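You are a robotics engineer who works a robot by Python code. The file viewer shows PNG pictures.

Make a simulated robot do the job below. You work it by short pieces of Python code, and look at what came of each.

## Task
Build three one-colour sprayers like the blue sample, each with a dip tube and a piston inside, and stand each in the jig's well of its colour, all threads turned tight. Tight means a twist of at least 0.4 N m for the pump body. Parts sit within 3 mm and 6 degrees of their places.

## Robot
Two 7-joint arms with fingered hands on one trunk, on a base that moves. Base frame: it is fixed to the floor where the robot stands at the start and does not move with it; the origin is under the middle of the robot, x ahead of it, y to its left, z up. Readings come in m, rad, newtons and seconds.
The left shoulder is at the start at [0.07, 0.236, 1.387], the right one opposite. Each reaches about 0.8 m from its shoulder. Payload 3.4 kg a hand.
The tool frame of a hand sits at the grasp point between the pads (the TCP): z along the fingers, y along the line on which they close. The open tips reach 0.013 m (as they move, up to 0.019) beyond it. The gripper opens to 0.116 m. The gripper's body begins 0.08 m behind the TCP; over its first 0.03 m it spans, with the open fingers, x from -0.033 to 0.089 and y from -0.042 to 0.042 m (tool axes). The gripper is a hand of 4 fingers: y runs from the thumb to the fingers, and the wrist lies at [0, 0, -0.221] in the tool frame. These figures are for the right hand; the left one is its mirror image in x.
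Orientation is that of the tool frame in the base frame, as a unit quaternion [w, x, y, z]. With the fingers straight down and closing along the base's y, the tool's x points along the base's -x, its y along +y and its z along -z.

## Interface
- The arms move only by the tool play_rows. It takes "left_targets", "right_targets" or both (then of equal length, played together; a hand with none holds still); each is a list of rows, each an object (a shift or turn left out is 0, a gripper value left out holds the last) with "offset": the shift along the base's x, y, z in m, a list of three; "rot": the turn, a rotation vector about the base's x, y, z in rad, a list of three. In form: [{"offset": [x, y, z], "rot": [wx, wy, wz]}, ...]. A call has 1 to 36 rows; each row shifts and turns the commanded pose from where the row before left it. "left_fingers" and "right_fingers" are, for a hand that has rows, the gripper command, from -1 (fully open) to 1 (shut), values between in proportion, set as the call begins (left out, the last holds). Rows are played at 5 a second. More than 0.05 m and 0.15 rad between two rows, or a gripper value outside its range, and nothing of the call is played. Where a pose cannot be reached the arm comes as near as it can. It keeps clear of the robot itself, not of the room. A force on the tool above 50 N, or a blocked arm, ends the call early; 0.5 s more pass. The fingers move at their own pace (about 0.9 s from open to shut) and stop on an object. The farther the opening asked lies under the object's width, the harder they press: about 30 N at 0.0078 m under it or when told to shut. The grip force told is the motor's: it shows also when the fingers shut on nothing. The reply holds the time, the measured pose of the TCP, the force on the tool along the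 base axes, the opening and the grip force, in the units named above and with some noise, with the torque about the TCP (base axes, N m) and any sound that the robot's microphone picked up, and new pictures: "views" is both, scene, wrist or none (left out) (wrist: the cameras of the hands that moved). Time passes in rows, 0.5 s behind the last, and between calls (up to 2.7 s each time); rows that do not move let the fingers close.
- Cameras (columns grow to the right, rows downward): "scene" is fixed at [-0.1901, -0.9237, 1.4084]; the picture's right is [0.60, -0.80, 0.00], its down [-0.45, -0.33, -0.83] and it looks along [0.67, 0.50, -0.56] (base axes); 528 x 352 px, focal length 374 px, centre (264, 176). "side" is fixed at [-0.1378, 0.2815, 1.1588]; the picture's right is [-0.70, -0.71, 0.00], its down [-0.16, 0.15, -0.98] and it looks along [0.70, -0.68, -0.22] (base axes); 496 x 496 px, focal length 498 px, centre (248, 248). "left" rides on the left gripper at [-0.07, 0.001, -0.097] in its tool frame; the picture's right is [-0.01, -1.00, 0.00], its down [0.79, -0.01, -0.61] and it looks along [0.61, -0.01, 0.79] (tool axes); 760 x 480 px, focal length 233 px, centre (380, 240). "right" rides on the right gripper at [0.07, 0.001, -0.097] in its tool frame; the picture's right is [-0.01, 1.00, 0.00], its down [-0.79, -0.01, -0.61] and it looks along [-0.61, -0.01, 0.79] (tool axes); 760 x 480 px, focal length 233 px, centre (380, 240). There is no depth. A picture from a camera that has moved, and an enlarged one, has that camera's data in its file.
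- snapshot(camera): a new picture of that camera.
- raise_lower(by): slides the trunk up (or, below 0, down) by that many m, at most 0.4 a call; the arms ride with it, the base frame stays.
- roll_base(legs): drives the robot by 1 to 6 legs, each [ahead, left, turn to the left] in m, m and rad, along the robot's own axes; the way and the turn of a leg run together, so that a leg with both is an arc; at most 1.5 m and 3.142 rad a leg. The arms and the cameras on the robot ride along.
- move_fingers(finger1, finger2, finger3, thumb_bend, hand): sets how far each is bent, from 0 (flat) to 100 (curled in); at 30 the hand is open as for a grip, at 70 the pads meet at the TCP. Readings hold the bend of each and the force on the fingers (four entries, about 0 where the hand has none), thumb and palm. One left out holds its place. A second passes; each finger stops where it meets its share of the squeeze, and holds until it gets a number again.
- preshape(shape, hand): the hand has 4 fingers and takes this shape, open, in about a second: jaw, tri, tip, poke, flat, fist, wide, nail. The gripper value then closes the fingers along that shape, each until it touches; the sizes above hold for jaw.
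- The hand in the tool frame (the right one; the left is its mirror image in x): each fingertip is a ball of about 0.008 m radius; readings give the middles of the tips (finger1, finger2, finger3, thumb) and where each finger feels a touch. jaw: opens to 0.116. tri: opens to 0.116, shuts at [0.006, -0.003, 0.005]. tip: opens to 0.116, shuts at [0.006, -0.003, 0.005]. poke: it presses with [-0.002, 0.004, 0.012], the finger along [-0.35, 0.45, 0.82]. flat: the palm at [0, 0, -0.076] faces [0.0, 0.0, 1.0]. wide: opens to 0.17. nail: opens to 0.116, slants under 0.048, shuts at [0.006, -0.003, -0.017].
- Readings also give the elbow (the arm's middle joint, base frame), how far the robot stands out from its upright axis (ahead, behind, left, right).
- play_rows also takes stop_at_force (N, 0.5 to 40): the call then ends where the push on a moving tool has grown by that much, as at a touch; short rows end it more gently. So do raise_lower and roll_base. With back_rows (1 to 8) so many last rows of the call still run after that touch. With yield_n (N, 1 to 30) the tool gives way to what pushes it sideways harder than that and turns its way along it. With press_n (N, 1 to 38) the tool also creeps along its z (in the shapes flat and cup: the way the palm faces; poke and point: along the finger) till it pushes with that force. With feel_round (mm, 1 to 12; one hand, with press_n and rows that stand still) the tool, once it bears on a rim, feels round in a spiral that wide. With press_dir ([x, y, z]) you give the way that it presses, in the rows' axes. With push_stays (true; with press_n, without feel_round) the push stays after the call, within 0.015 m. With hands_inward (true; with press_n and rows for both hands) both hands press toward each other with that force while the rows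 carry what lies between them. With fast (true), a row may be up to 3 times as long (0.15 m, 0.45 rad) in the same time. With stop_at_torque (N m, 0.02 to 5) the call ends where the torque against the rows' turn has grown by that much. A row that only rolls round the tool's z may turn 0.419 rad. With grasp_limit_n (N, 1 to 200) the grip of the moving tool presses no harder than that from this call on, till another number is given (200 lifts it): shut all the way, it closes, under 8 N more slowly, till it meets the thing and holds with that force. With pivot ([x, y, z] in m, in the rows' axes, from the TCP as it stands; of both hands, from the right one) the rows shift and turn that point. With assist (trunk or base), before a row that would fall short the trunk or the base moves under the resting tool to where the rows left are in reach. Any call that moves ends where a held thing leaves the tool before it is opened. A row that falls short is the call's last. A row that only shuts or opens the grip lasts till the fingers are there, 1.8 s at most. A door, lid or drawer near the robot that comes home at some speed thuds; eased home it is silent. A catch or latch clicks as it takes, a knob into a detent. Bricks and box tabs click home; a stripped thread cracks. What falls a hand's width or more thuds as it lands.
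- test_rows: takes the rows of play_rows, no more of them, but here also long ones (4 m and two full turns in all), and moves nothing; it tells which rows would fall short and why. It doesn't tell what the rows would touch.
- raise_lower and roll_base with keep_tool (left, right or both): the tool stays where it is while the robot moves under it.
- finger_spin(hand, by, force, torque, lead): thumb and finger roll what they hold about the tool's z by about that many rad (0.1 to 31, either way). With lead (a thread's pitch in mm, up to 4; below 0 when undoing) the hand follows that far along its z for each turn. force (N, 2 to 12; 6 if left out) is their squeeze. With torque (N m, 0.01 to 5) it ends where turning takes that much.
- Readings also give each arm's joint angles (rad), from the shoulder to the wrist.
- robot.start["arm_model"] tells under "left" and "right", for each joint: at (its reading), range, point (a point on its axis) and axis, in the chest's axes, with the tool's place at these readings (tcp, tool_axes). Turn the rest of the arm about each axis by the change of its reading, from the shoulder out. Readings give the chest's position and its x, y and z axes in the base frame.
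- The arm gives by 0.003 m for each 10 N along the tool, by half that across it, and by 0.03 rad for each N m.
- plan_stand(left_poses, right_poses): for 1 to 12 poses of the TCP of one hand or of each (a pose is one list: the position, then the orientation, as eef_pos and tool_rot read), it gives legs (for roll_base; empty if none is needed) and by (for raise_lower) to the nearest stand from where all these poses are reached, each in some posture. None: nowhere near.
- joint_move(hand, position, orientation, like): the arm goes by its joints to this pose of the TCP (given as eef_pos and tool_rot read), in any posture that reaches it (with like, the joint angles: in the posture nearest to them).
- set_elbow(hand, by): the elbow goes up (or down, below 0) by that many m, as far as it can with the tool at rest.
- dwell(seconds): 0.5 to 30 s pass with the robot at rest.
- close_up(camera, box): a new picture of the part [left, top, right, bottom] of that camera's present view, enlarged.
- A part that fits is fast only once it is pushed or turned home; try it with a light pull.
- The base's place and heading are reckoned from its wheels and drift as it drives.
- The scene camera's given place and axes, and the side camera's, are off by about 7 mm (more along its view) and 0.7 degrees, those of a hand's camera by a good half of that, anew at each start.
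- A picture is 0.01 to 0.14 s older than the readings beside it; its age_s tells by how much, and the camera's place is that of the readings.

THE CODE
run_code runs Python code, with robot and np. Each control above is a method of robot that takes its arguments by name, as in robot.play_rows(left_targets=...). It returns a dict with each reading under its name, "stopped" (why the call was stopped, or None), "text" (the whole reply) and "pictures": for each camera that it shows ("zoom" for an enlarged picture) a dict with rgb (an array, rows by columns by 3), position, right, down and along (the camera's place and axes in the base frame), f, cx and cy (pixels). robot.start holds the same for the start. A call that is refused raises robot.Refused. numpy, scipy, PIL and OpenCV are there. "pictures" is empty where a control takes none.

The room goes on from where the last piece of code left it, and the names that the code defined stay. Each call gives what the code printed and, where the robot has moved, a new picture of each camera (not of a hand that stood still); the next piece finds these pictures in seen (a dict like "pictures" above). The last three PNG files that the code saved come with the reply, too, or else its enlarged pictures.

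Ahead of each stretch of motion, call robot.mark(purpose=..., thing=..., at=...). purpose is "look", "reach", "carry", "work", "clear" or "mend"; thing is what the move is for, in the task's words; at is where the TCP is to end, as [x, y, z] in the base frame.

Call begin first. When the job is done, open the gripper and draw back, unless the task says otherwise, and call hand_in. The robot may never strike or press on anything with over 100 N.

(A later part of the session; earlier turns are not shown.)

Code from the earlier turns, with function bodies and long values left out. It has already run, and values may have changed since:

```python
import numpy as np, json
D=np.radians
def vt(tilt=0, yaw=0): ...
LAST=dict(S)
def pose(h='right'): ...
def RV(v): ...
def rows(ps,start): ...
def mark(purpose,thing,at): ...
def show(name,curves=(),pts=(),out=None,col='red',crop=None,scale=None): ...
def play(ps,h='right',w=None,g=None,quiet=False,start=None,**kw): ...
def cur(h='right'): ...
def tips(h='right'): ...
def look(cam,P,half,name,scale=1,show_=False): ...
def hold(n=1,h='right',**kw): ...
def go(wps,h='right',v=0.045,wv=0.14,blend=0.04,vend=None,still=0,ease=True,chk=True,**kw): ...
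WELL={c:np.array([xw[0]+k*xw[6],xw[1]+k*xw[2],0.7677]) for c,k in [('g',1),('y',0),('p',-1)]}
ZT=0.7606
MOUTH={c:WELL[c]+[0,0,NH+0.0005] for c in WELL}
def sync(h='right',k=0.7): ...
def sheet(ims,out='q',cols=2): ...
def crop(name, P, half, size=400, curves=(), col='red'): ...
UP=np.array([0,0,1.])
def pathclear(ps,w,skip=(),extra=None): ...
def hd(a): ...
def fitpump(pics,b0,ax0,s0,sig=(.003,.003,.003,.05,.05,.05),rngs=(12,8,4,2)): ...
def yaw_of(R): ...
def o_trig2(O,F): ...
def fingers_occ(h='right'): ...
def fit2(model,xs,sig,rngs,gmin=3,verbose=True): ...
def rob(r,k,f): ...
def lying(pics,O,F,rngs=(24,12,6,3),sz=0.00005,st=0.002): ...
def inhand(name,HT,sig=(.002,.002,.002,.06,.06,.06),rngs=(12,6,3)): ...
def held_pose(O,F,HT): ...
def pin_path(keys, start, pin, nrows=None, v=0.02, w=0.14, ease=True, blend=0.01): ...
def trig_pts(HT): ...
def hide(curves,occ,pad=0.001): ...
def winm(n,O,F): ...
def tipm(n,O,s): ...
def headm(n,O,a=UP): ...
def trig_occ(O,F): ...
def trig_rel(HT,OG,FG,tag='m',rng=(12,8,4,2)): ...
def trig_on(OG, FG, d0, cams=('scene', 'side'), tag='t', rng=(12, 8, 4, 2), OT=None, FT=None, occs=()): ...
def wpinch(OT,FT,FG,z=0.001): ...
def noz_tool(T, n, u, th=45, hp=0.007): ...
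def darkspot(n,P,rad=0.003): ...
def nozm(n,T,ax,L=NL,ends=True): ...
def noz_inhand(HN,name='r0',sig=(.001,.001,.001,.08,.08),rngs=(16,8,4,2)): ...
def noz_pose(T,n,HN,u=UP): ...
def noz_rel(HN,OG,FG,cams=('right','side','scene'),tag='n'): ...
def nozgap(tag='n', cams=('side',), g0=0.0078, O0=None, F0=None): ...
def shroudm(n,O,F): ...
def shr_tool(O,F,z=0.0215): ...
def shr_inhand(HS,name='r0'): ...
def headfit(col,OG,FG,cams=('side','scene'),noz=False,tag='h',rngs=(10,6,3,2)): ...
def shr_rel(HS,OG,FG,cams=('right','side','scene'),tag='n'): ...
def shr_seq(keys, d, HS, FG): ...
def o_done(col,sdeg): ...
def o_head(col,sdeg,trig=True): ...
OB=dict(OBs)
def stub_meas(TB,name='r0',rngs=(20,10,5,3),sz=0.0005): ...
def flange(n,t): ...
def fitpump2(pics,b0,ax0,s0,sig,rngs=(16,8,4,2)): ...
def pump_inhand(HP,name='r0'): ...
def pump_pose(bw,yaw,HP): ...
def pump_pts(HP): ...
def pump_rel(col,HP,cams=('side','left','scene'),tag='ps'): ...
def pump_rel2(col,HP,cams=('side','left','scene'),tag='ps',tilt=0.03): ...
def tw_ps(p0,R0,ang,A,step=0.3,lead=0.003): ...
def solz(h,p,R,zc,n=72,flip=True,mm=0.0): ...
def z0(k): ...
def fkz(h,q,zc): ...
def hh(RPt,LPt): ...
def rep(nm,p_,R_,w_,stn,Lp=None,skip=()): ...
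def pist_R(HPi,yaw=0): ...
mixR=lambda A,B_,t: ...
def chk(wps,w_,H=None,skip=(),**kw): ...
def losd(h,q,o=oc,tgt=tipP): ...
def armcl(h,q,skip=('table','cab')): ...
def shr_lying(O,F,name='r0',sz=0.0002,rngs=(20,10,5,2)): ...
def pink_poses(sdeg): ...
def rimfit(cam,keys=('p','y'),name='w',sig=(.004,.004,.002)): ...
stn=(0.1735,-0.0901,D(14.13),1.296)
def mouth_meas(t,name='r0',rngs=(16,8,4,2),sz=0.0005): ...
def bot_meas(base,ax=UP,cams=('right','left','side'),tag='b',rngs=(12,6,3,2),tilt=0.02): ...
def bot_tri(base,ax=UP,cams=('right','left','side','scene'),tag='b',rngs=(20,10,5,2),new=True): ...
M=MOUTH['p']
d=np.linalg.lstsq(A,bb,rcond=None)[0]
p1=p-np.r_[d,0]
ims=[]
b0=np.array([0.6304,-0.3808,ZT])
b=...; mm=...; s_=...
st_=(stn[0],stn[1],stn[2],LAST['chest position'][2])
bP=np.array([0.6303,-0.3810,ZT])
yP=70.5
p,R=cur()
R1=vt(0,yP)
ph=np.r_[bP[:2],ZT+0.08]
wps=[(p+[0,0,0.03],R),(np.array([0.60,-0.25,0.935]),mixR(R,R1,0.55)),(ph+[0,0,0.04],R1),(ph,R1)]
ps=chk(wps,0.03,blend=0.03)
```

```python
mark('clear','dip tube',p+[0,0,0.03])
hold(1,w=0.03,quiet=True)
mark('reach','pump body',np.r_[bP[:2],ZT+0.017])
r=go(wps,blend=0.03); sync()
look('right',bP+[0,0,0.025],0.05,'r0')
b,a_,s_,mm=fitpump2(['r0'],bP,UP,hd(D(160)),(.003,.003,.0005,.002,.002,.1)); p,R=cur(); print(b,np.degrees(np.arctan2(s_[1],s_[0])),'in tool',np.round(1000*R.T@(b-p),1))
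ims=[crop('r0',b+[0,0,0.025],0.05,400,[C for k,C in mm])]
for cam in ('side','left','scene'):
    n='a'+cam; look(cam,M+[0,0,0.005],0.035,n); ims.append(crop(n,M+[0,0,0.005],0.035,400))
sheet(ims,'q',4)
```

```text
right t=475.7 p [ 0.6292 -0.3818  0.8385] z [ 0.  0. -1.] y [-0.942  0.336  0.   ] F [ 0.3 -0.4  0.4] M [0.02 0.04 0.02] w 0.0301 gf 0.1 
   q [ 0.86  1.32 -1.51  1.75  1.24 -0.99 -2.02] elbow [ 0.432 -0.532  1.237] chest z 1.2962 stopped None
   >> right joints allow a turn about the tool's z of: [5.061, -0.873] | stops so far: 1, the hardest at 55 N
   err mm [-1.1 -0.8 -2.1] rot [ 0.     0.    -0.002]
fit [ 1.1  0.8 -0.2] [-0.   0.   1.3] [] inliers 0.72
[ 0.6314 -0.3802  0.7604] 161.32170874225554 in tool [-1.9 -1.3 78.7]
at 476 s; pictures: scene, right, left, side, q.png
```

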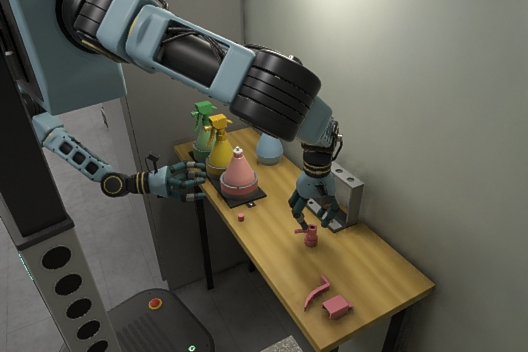

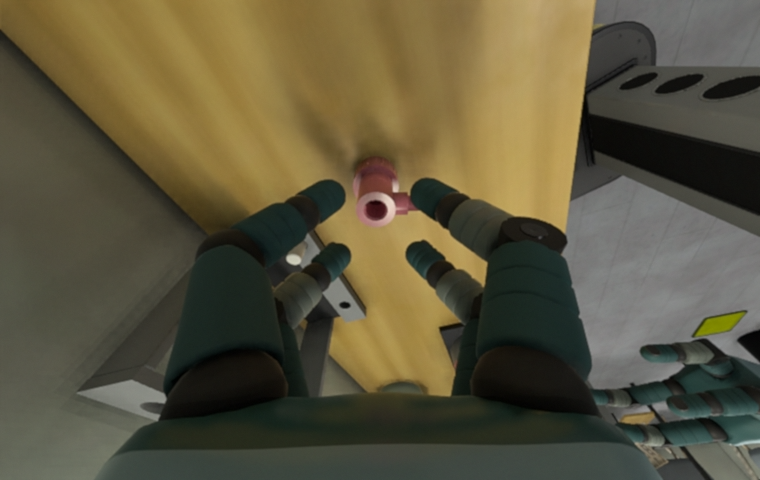

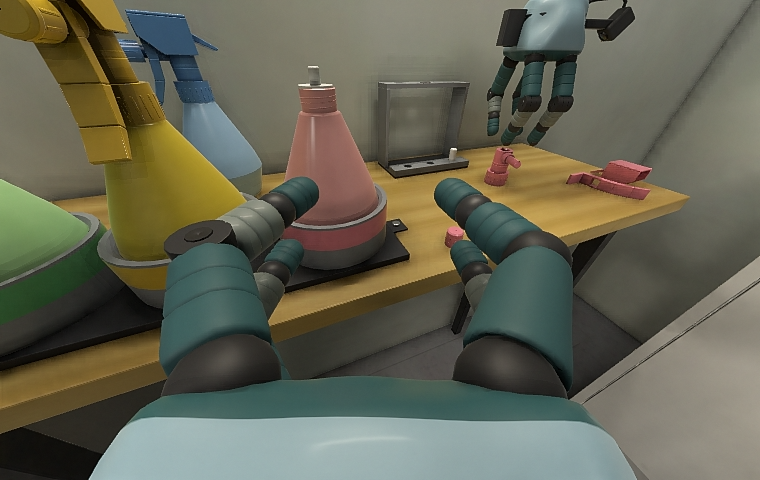

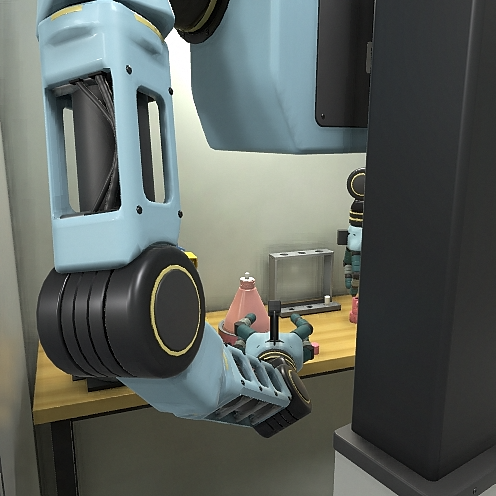

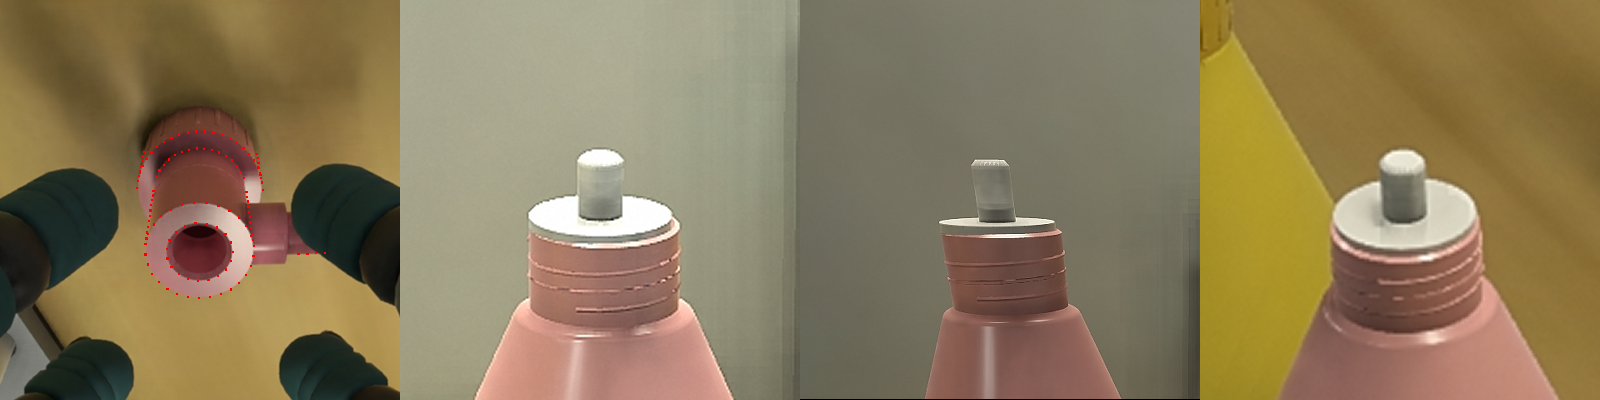

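```python
bP=b.copy(); yP=np.degrees(np.arctan2(s_[1],s_[0]))-90; R1=vt(0,yP)
p1=np.r_[bP[:2],ZT+0.0175]
r=go([(np.r_[bP[:2],ZT+0.065],R1),(p1,R1)],v=0.02,blend=0.005,still=1); sync()
look('right',bP+[0,0,0.025],0.05,'r0')
b,a_,s_,mm=fitpump2(['r0'],bP,UP,hd(D(yP+90)),(.003,.003,.0005,.002,.002,.1)); p,R=cur(); print(b,np.degrees(np.arctan2(s_[1],s_[0])),'in tool',np.round(1000*R.T@(b-p),1))
show('r0',[C for k,C in mm],scale=1.2); tips()
```

```text
right t=477.2 p [ 0.6309 -0.3803  0.7767] z [-0.     0.003 -1.   ] y [-0.948  0.319  0.001] F [-0.6  0.2 -0.2] M [-0.04 -0.01  0.03] w 0.0301 gf 0.0 
   q [ 0.84  1.18 -1.62  1.56  1.24 -0.85 -2.06] elbow [ 0.449 -0.514  1.206] chest z 1.2958 stopped None
   >> right joints allow a turn about the tool's z of: [5.061, -0.873] | stops so far: 1, the hardest at 55 N
   err mm [-0.5 -0.1 -1.4] rot [0.003 0.    0.002]
fit [ 1.1 -0.3 -0.3] [ 0.  -0.  -0.6] [] inliers 0.39
[ 0.6325 -0.3806  0.7601] 160.7198658154706 in tool [-0.2 -1.4 17. ]
tips [[19.2, 23.5, 5.4], [-18.9, 23.5, 4.9], [-18.9, -23.1, 4.2], [18.6, -23.1, 3.9]] forces [0.0, 0.0, 0.0, 0.1, 0.0, 0.0] bend [60.0, 60.0, 59.0, 60.0]
at 477 s; pictures: scene, right, side, r0.png
```

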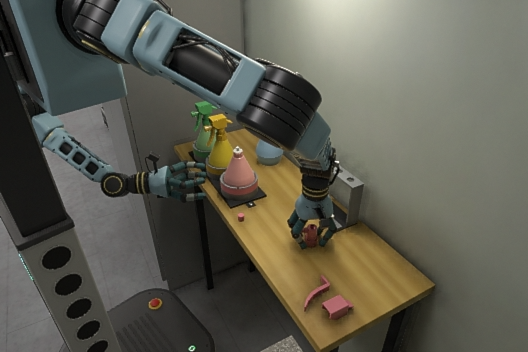

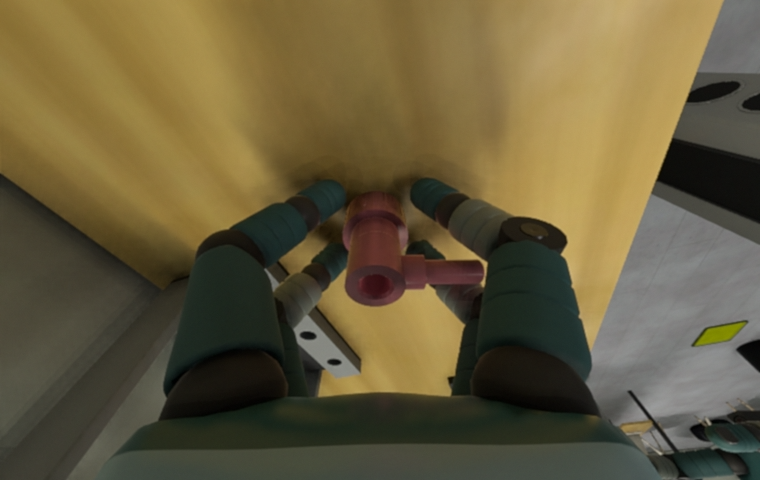

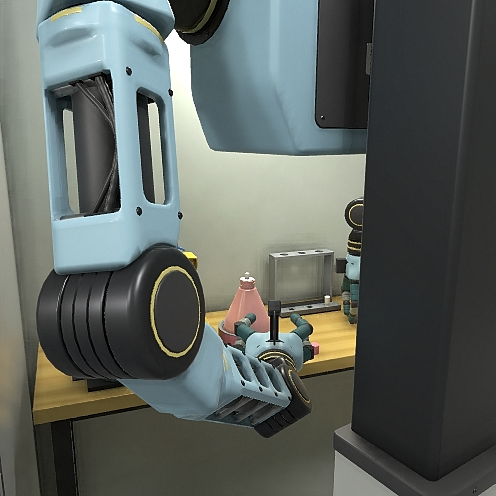

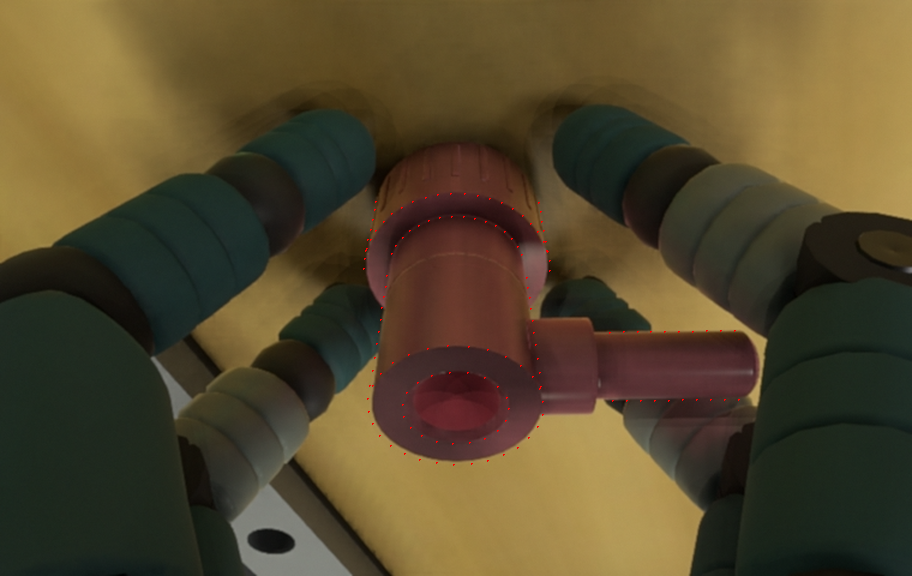

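```python
p,R=cur(); p1=np.r_[(p[:2]+0.6*(b[:2]-p[:2])),ZT+0.0172]
play([(p1,R)]*2,w=0.022,grasp_limit_n=13,quiet=True); hold(1,g=1); tips()
HP=(np.array([0,0,0.0168]),np.array([0,0,-1.]),np.array([0,1.,0]))
HP=pump_inhand(HP)
```

```text
right t=479.9 p [ 0.6312 -0.3803  0.7797] z [-0.001  0.001 -1.   ] y [-0.947  0.321  0.002] F [-0.2  0.9  0.4] M [0.02 0.04 0.02] w 0.0104 gf 10.9 
   q [ 0.84  1.18 -1.62  1.56  1.24 -0.85 -2.06] elbow [ 0.45  -0.518  1.211] chest z 1.2958 stopped None
   >> right joints allow a turn about the tool's z of: [5.061, -0.873] | stops so far: 1, the hardest at 55 N
   err mm [-0.7  0.2  1.9] rot [ 0.     0.001 -0.002]
tips [[19.2, 11.7, 3.9], [-18.5, 10.2, 4.1], [-19.1, -11.4, 4.1], [19.2, -11.2, 2.8]] forces [8.2, 8.7, 7.9, 0.0, 8.1, 0.1] bend [68.0, 69.0, 68.0, 67.0]
fit [ 0.4 -0.6 -1.1] [-0.4  0.1 -4.3] [] inliers 0.57
in tool: base [ 0.6 -0.6 17.9] axis [-0.008 -0.    -1.   ] spout [-0.075  0.997  0.   ]
at 480 s; pictures: scene, right, left, side, r0.png
```

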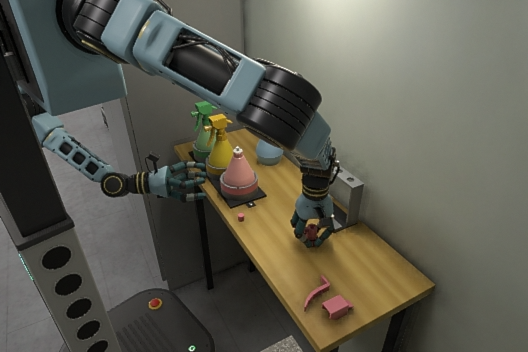

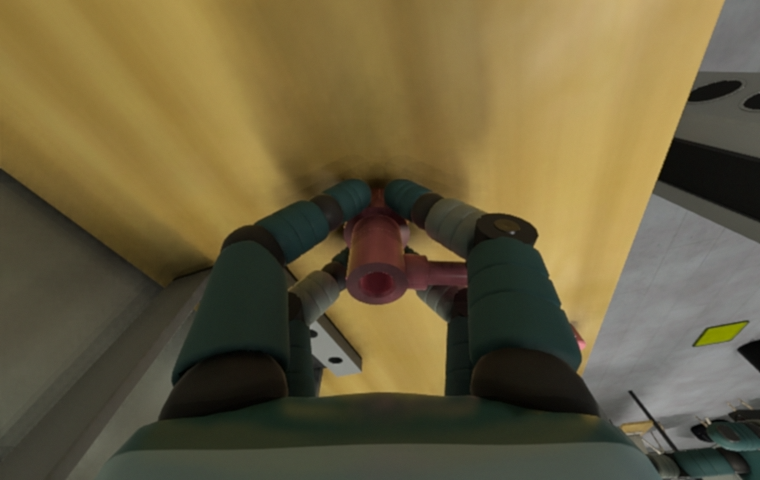

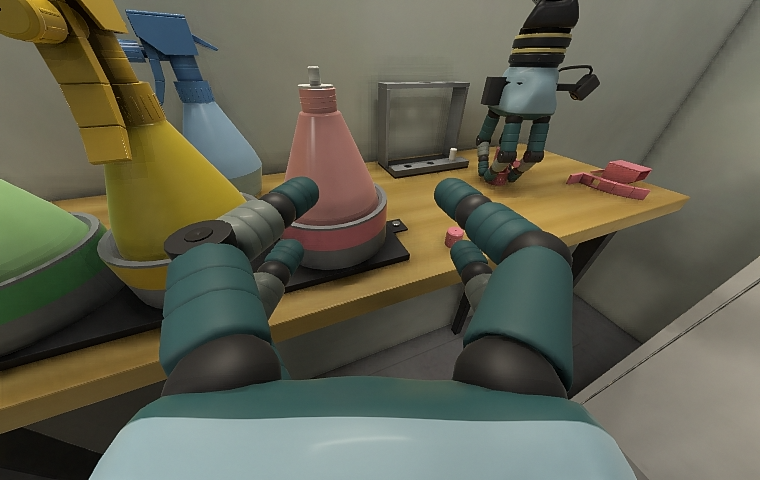

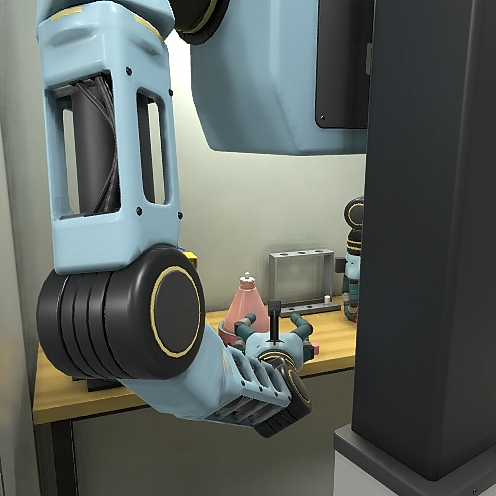

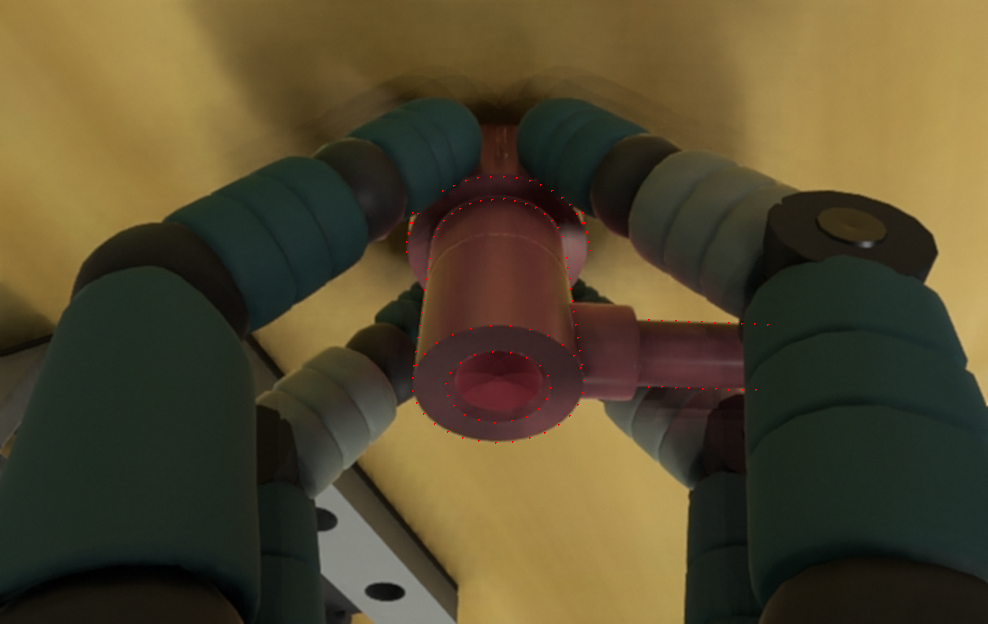

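```python
OB.pop('ppump',None); sync()
p,R=cur(); M=MOUTH['p']; pe,Re=pump_pose(M+[0,0,0.008],55,HP)
wps=[(p+[0,0,0.06],R),(np.array([0.595,-0.22,0.945]),mixR(R,Re,.6)),(pe+[0,0,0.028],Re),(pe,Re)]
ps=chk(wps,0.012,pump_pts(HP),blend=[0.04,0.05,0.012,0.01])
for q_ in ps[-7:]: print(np.round(1000*(q_[0]+q_[1]@HP[0]-M),1))
```

```text
12 hand {'table': 22, 'pbot': 16} held {'table': 13, 'pbot': 4} left 85
[0.88, 0.81, 0.68, 0.58, 0.5, 0.44, 0.41, 0.42, 0.46, 0.5, 0.54, 0.55]
every row is in reach
[  31.8 -149.7    6.3]
[  23.7 -113.    22.6]
[ 15.4 -73.7  30.6]
[  7.  -33.6  33.6]
[ 0.8 -3.8 33.5]
[ 0.   0.  16.2]
[0. 0. 8.]
at 480 s; pictures: scene, side
```

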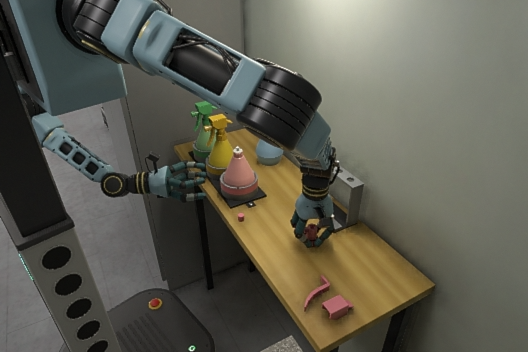

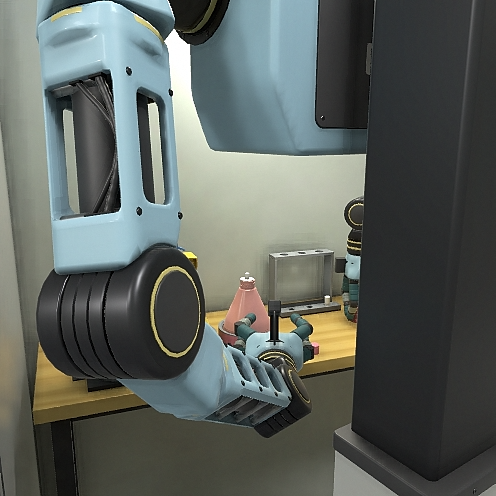

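```python
mark('carry','pump body',pump_pose(WELL['p']+[0,0,0.123],55,HP)[0])
r=go(wps,blend=[0.04,0.05,0.012,0.01],vend=[0.1,0.2,0.3,0.4,0.7],still=1); sync()
HP=pump_inhand(HP); d=pump_rel('p',HP)
```

```text
right t=483.1 p [ 0.5695 -0.101   0.9254] z [ 0.006  0.002 -1.   ] y [-0.82   0.572 -0.004] F [ 0.4 -0.2  0.1] M [-0.02  0.    0.  ] w 0.0098 gf 12.9 
   q [ 1.06  0.69 -1.51  1.96  1.1  -1.48 -1.  ] elbow [ 0.53  -0.403  1.186] chest z 1.2981 stopped None
   >> right joints allow a turn about the tool's z of: [4.538, -2.094] | stops so far: 1, the hardest at 55 N
   err mm [-0.8  0.6 -0.2] rot [-0.004 -0.001  0.002]
fit [ 1.  -0.1  0.6] [-0.6  0.9 -2.2] [] inliers 0.66
in tool: base [ 0.4 -1.3 17.3] axis [-0.026 -0.007 -1.   ] spout [-0.114  0.993 -0.004]
side neck [0.7 0.1] pump [1.6 0.4] across 0.7 base above bottle base 140.8 [-0.35 -0.94  0.  ]
left neck [-0.5 -1.3] pump [-0.2 -0.8] across 0.2 base above bottle base 140.9 [-0.16 -0.99  0.  ]
scene neck [ 0.8 -0.4] pump [0.4 0.3] across -0.3 base above bottle base 141.2 [ 0.91 -0.41  0.  ]
pump - neck [-0.5 -0.3] res [-0.2  0.2 -0. ]
at 483 s; pictures: scene, right, left, side, r0.png, q.png
```

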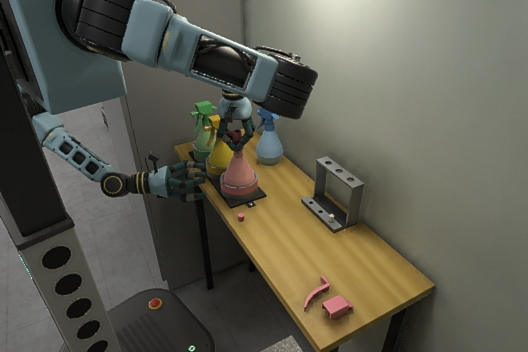

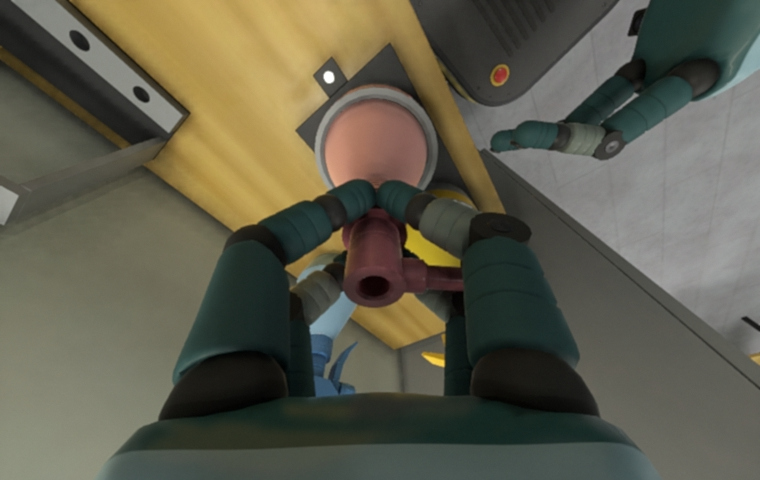

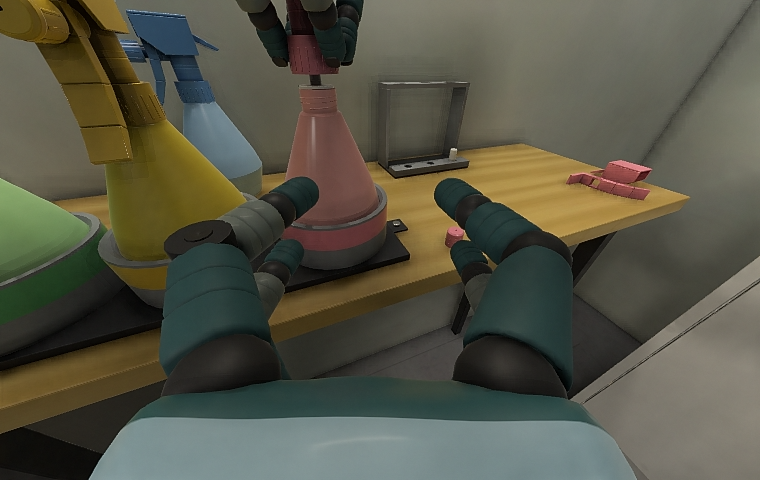

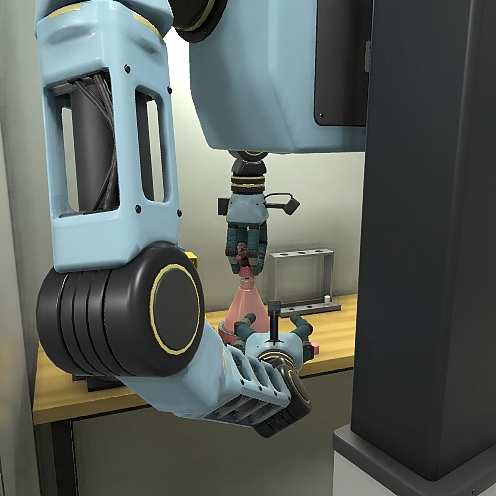

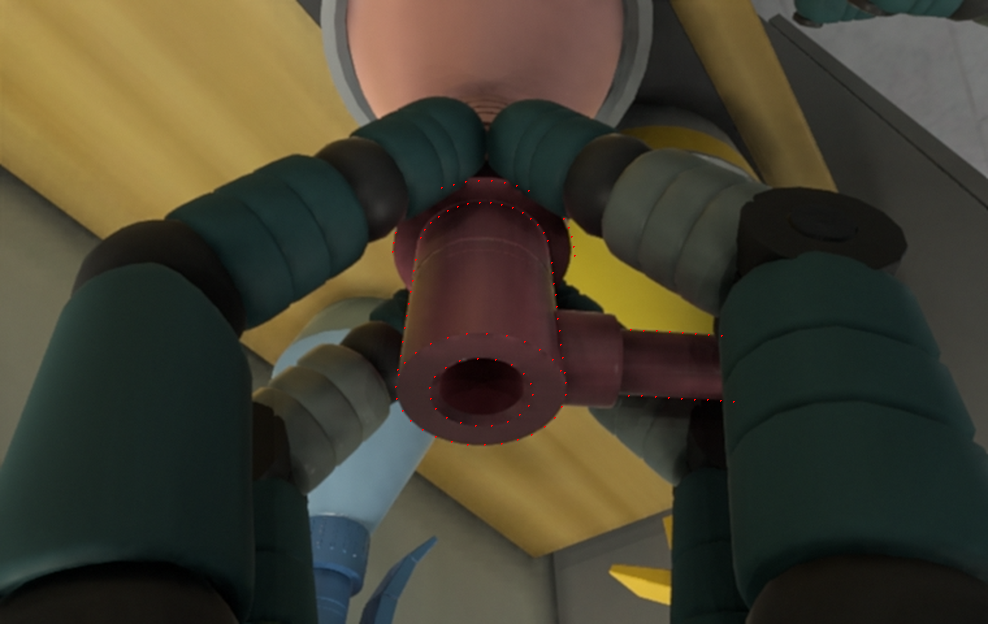

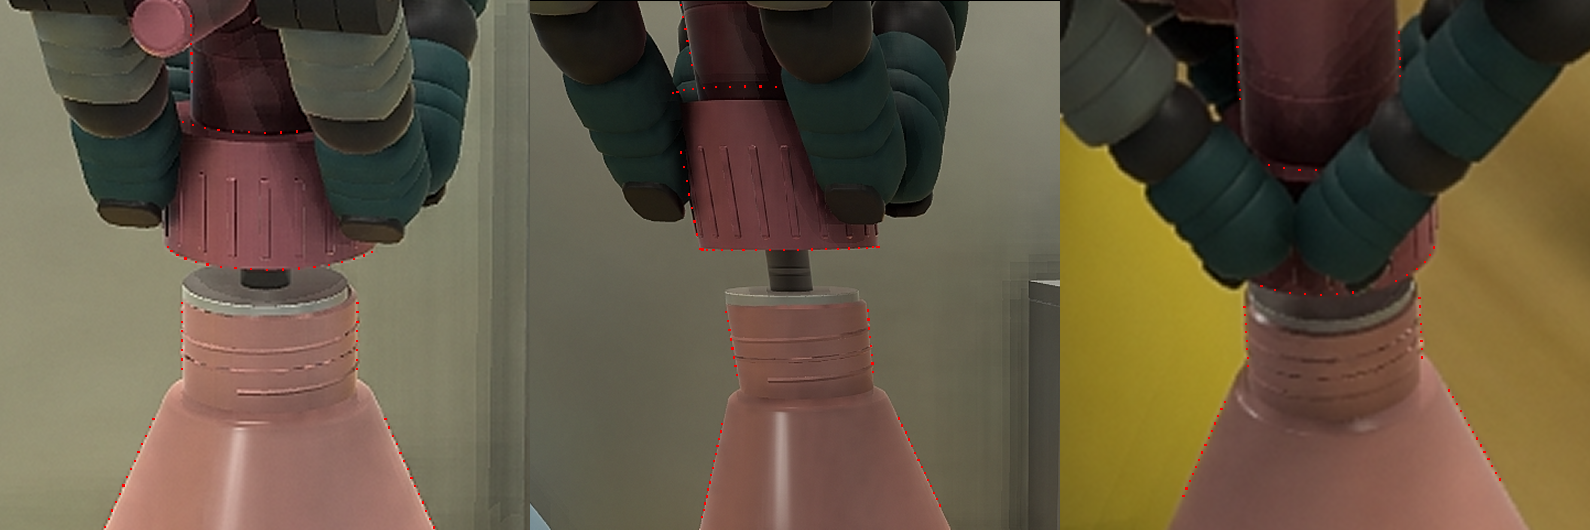

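```python
p,R=cur(); b=p+R@HP[0]; bt=b-d+[0,0.0002,0]; a=R@HP[1]; Rn=RV(0.7*np.cross(a,UP))@R
ps=[(bt-[0,0,dz]-Rn@HP[0],Rn) for dz in (0.002,0.005,0.008,0.011,0.014,0.017,0.0195,0.0215)]
r=play(ps,stop_at_force=3); sync()
HP=pump_inhand(HP); d=pump_rel('p',HP)
```

```text
right t=484.8 p [ 0.5729 -0.1007  0.9153] z [ 0.016  0.008 -1.   ] y [-0.821  0.571 -0.009] F [0.2 0.4 0.3] M [0.01 0.04 0.01] w 0.01 gf 12.9 
   q [ 1.04  0.68 -1.52  1.95  1.07 -1.45 -1.01] elbow [ 0.527 -0.401  1.184] chest z 1.298 stopped stopped in row 6 (right hand): the force on the tool changed by as much as was asked; the commanded pose now lies on the row's line, as far along as the tool got
   >> right joints allow a turn about the tool's z of: [4.887, -2.094] | stops so far: 1, the hardest at 55 N | stopped in row 6 (right hand): the force on the tool changed by as much as was asked; the commanded pose now lies on the row's line, as far along as the tool got
fit [ 0.4 -0.2  0.3] [-0.3  0.8 -0.5] [] inliers 0.58
in tool: base [ 0.6 -1.7 17. ] axis [-0.037 -0.016 -0.999] spout [-0.123  0.992 -0.011]
side neck [0.3 0.3] pump [1.1 1.1] across -1.0 base above bottle base 131.5 [-0.35 -0.94  0.  ]
left neck [-0.8 -1.2] pump [-0.4  0.4] across -0.7 base above bottle base 132.1 [-0.16 -0.99  0.  ]
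scene neck [ 1.3 -0.1] pump [-0.4  1.1] across 1.4 base above bottle base 132.0 [ 0.91 -0.41  0.  ]
pump - neck [1.7 0.4] res [ 0. -0. -0.]
at 485 s; pictures: scene, right, left, side, r0.png, q.png
```

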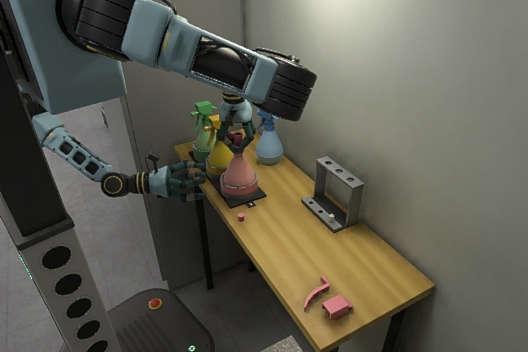

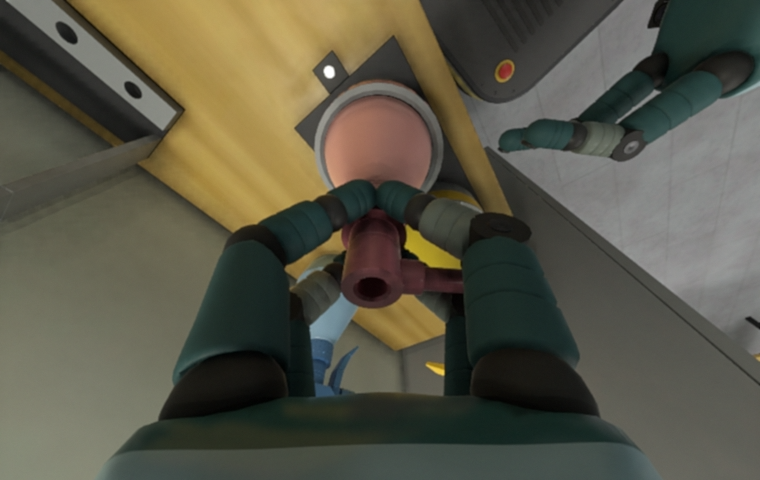

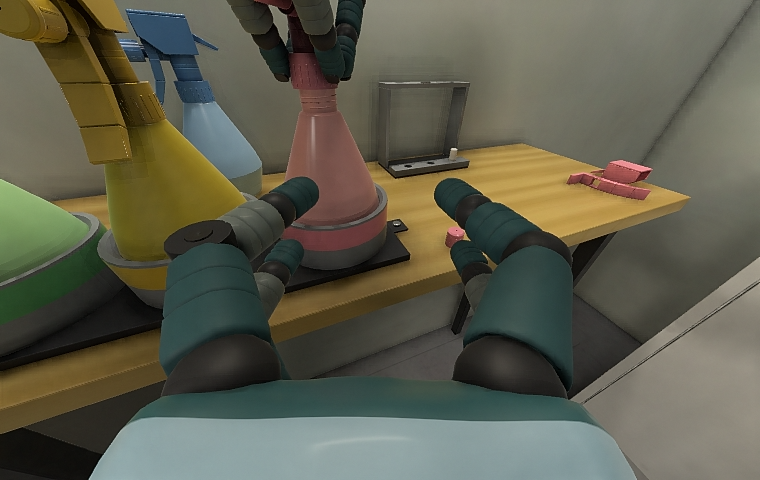

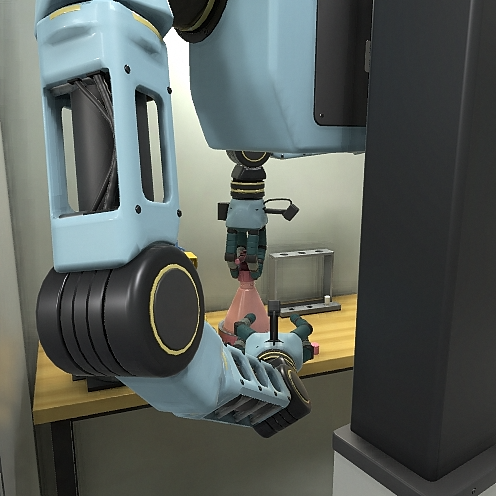

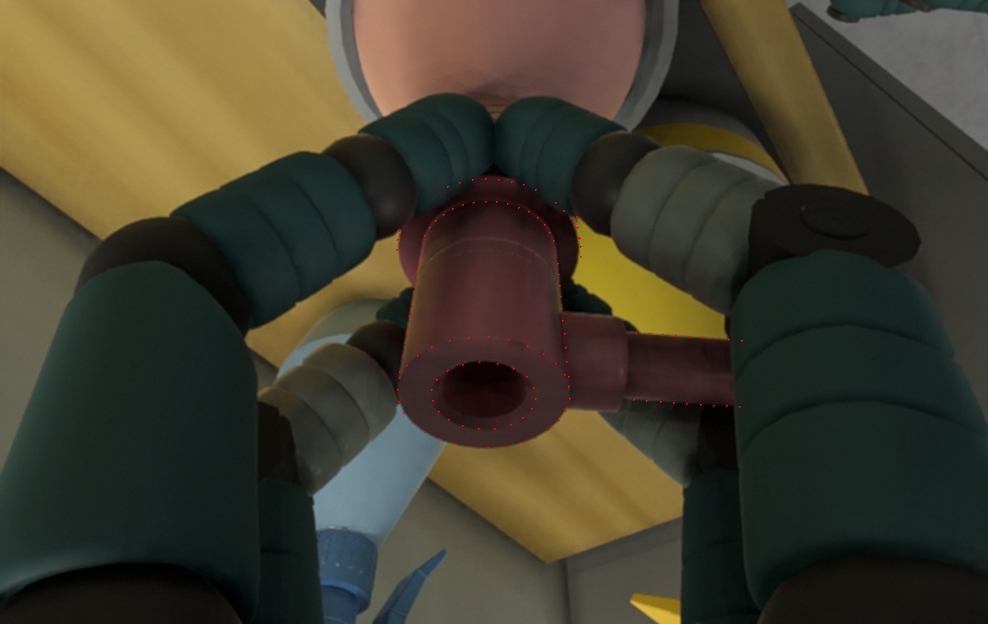

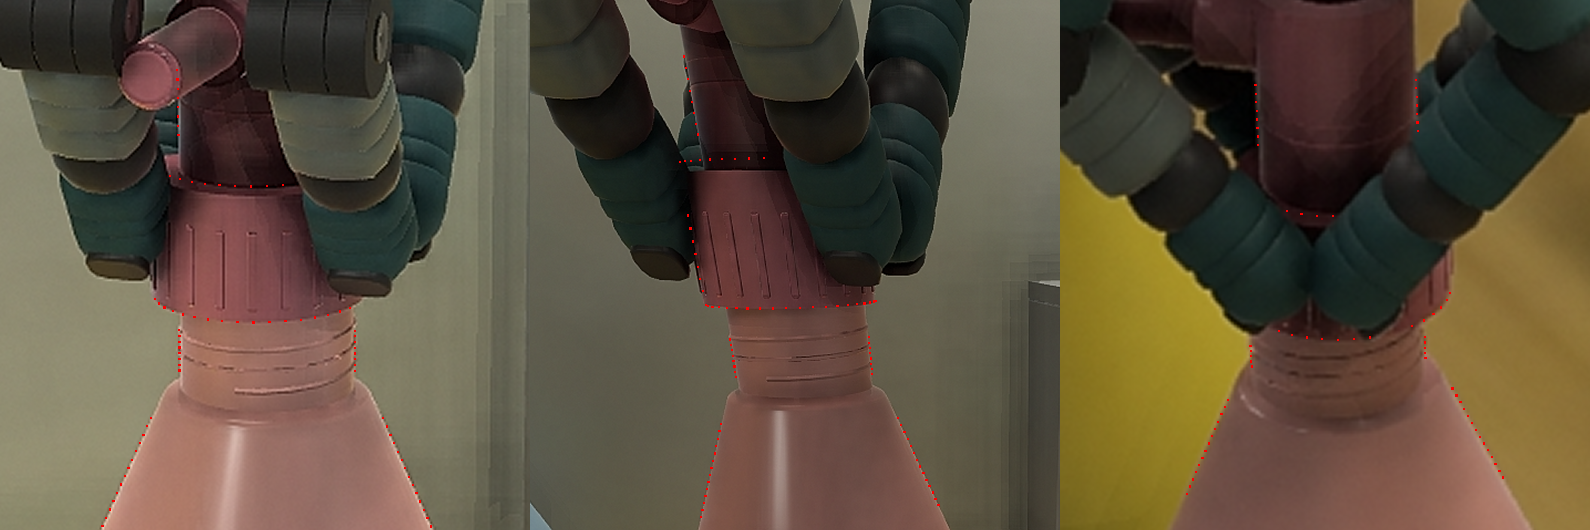

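```python
p,R=cur(); b=p+R@HP[0]; bt=b-d; a=R@HP[1]; print(a); Rn=RV(0.5*np.cross(a,UP))@R
ps=[(bt-[0,0,dz]-Rn@HP[0],Rn) for dz in (-0.0004,-0.0004,0.001,0.003,0.0055,0.008,0.0105,0.0125)]
r=play(ps,stop_at_force=3); sync()
HP=pump_inhand(HP); d=pump_rel('p',HP)
```

```text
[0.0177 0.0133 0.9998]
right t=487.1 p [ 0.5712 -0.1012  0.9062] z [ 0.02   0.017 -1.   ] y [-0.82   0.572 -0.007] F [-0.  -0.2 -0.2] M [ 0.   -0.01 -0.03] w 0.0096 gf 12.9 
   q [ 1.02  0.69 -1.52  1.94  1.04 -1.43 -1.01] elbow [ 0.527 -0.406  1.179] chest z 1.2981 stopped stopped in row 8 (right hand): the force on the tool changed by as much as was asked; the commanded pose now lies on the row's line, as far along as the tool got
   >> right joints allow a turn about the tool's z of: [4.887, -2.094] | stops so far: 1, the hardest at 55 N | stopped in row 8 (right hand): the force on the tool changed by as much as was asked; the commanded pose now lies on the row's line, as far along as the tool got
fit [-0.   0.   0.1] [-0.3 -0.1  0.2] [] inliers 0.66
in tool: base [ 0.6 -1.7 17. ] axis [-0.04  -0.012 -0.999] spout [-0.12   0.993 -0.007]
side neck [0.4 0.4] pump [1.4 0.4] across 0.3 base above bottle base 121.5 [-0.35 -0.94  0.  ]
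left neck [-0.8 -1. ] pump [-0.2 -0.5] across 0.2 base above bottle base 122.0 [-0.16 -0.99  0.  ]
scene neck [ 1.5 -0.1] pump [-0.7  0.7] across -0.4 base above bottle base 122.4 [ 0.91 -0.41  0.  ]
pump - neck [-0.5 -0.2] res [-0.  0.  0.]
at 487 s; pictures: scene, right, left, side, r0.png, q.png
```

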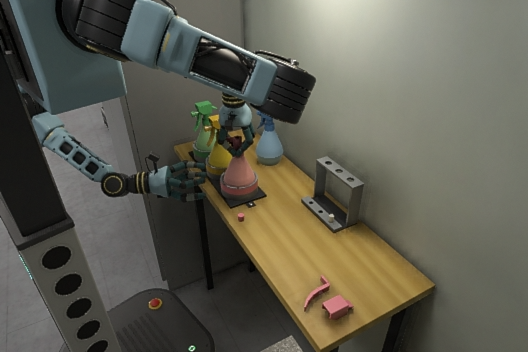

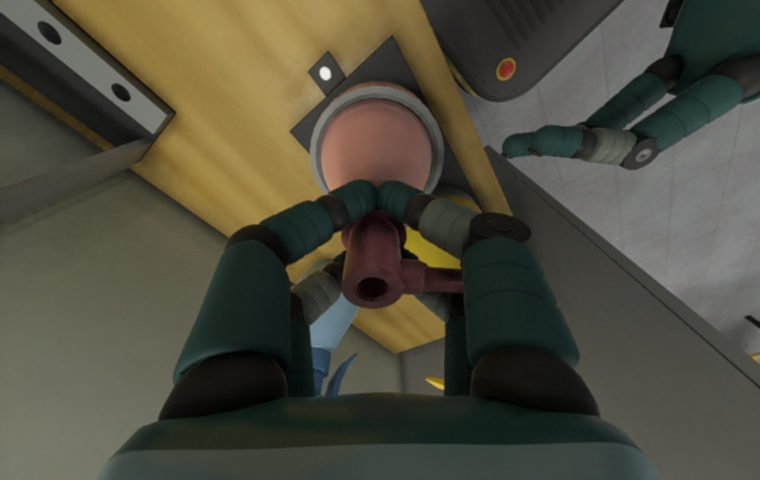

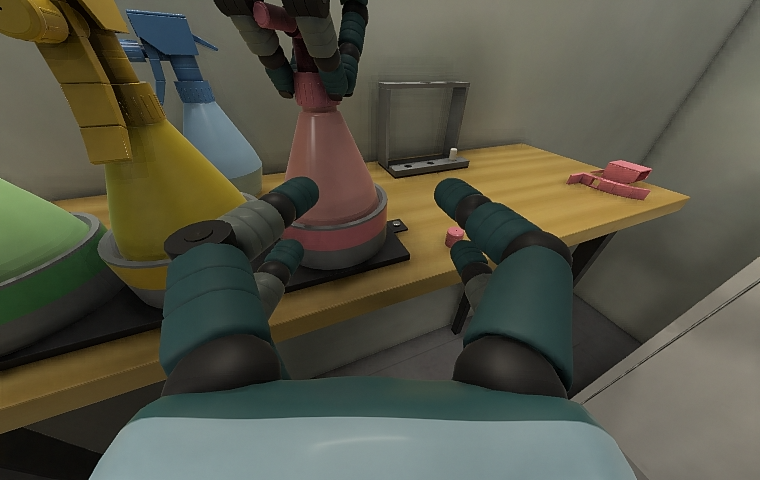

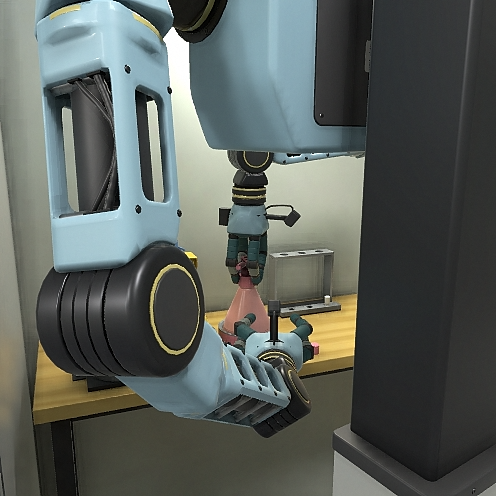

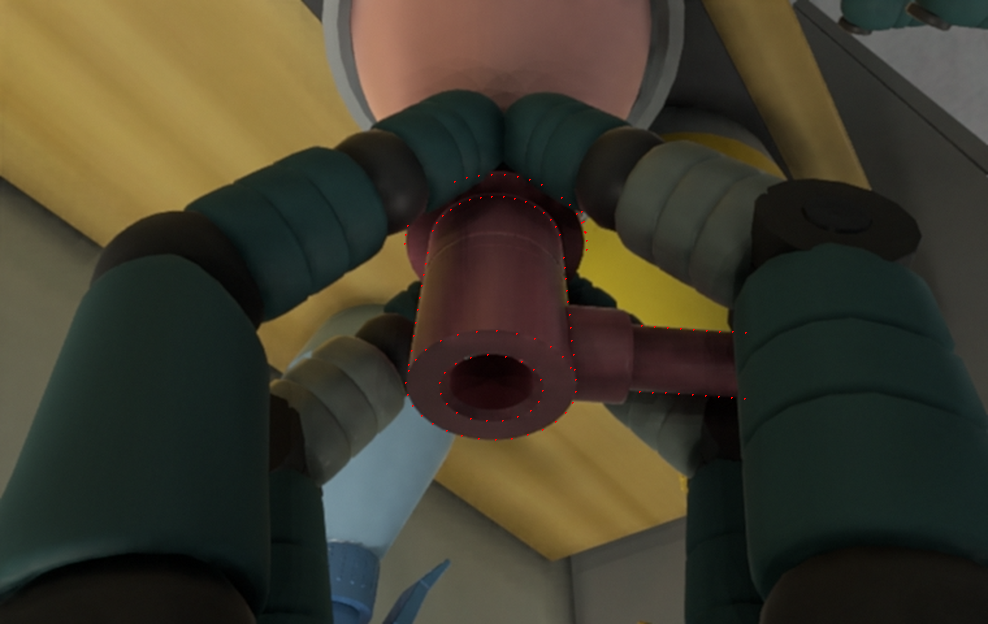

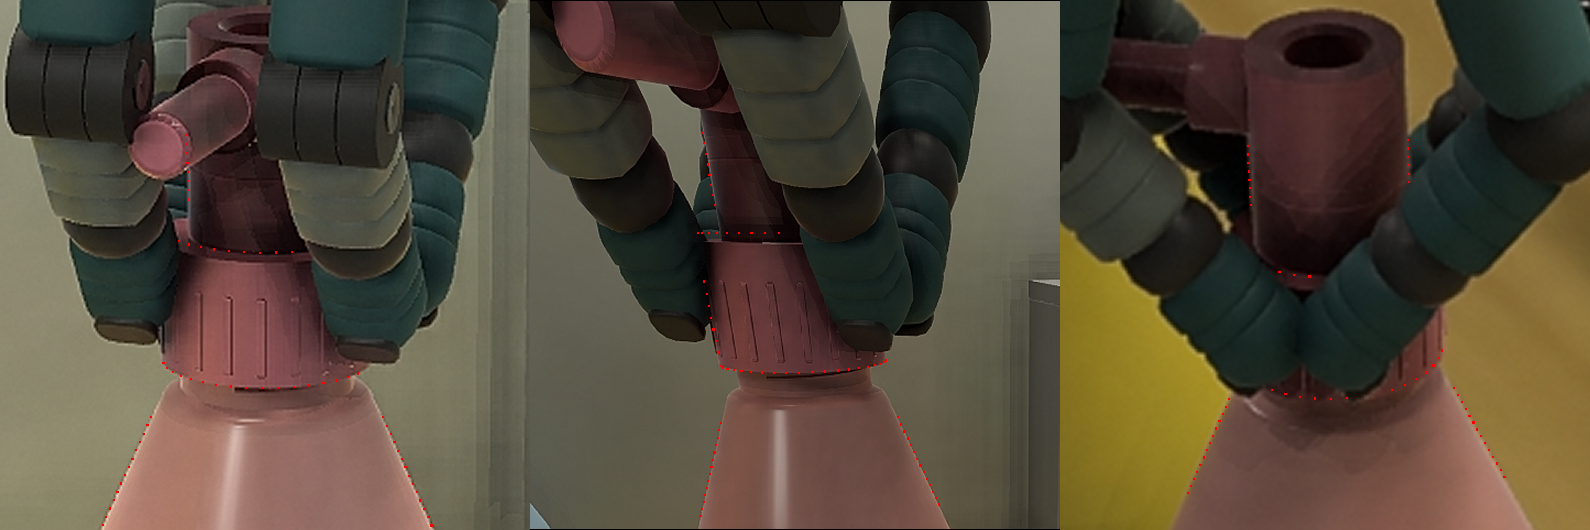

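```python
p,R=cur(); b=p+R@HP[0]; ax=b-0.5*d
ps=tw_ps(p,R,-4.6,ax,0.148,lead=0); print(len(ps),pathclear(ps,0.012,('pbot',)),robot.test_rows(right_targets=rows(ps,cur()))['text'].split('\n')[0])
mark('work','pump body',ps[-1][0])
r=play(ps,press_n=5,press_dir=[0,0,-1],stop_at_torque=0.25); p1,R1=pose(); print('dz',1000*(p1[2]-p[2]),'yaw',yaw_of(R1))
HP=pump_inhand(HP); d=pump_rel('p',HP)
```

```text
32 {} every row is in reach
right t=494.0 p [ 0.572  -0.1037  0.903 ] z [-0.027  0.025 -0.999] y [-0.483 -0.876 -0.009] F [-0.1  0.5  3. ] M [ 0.   -0.03  0.05] w 0.0096 gf 12.8 
   q [ 0.24  0.28 -0.6   1.91  0.43 -1.92  3.03] elbow [ 0.396 -0.34   1.04 ] chest z 1.2984 stopped None
   >> right joints allow a turn about the tool's z of: [0.349, -6.283] | stops so far: 1, the hardest at 55 N
dz -3.1999999999999806 yaw 151.14756367444397
fit [0.2 0.3 0.5] [-0.2 -0.3  0.6] [] inliers 0.68
in tool: base [ 0.8 -2.  16.5] axis [-0.046 -0.013 -0.999] spout [-0.109  0.994 -0.008]
side neck [-0.1  0.2] pump [1.3 0.7] across 0.0 base above bottle base 119.4 [-0.35 -0.94  0.  ]
left neck [-0.9 -1.7] pump [0.6 0.1] across 0.5 base above bottle base 120.7 [-0.16 -0.99  0.  ]
scene neck [ 4.4 -6.6] pump [-0.9  0.3] across -3.1 base above bottle base 126.8 [ 0.91 -0.41  0.  ]
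pump - neck [-3.   0.5] res [ 0.5 -0.5  0.1]
at 494 s; pictures: scene, right, left, side, r0.png, q.png
```

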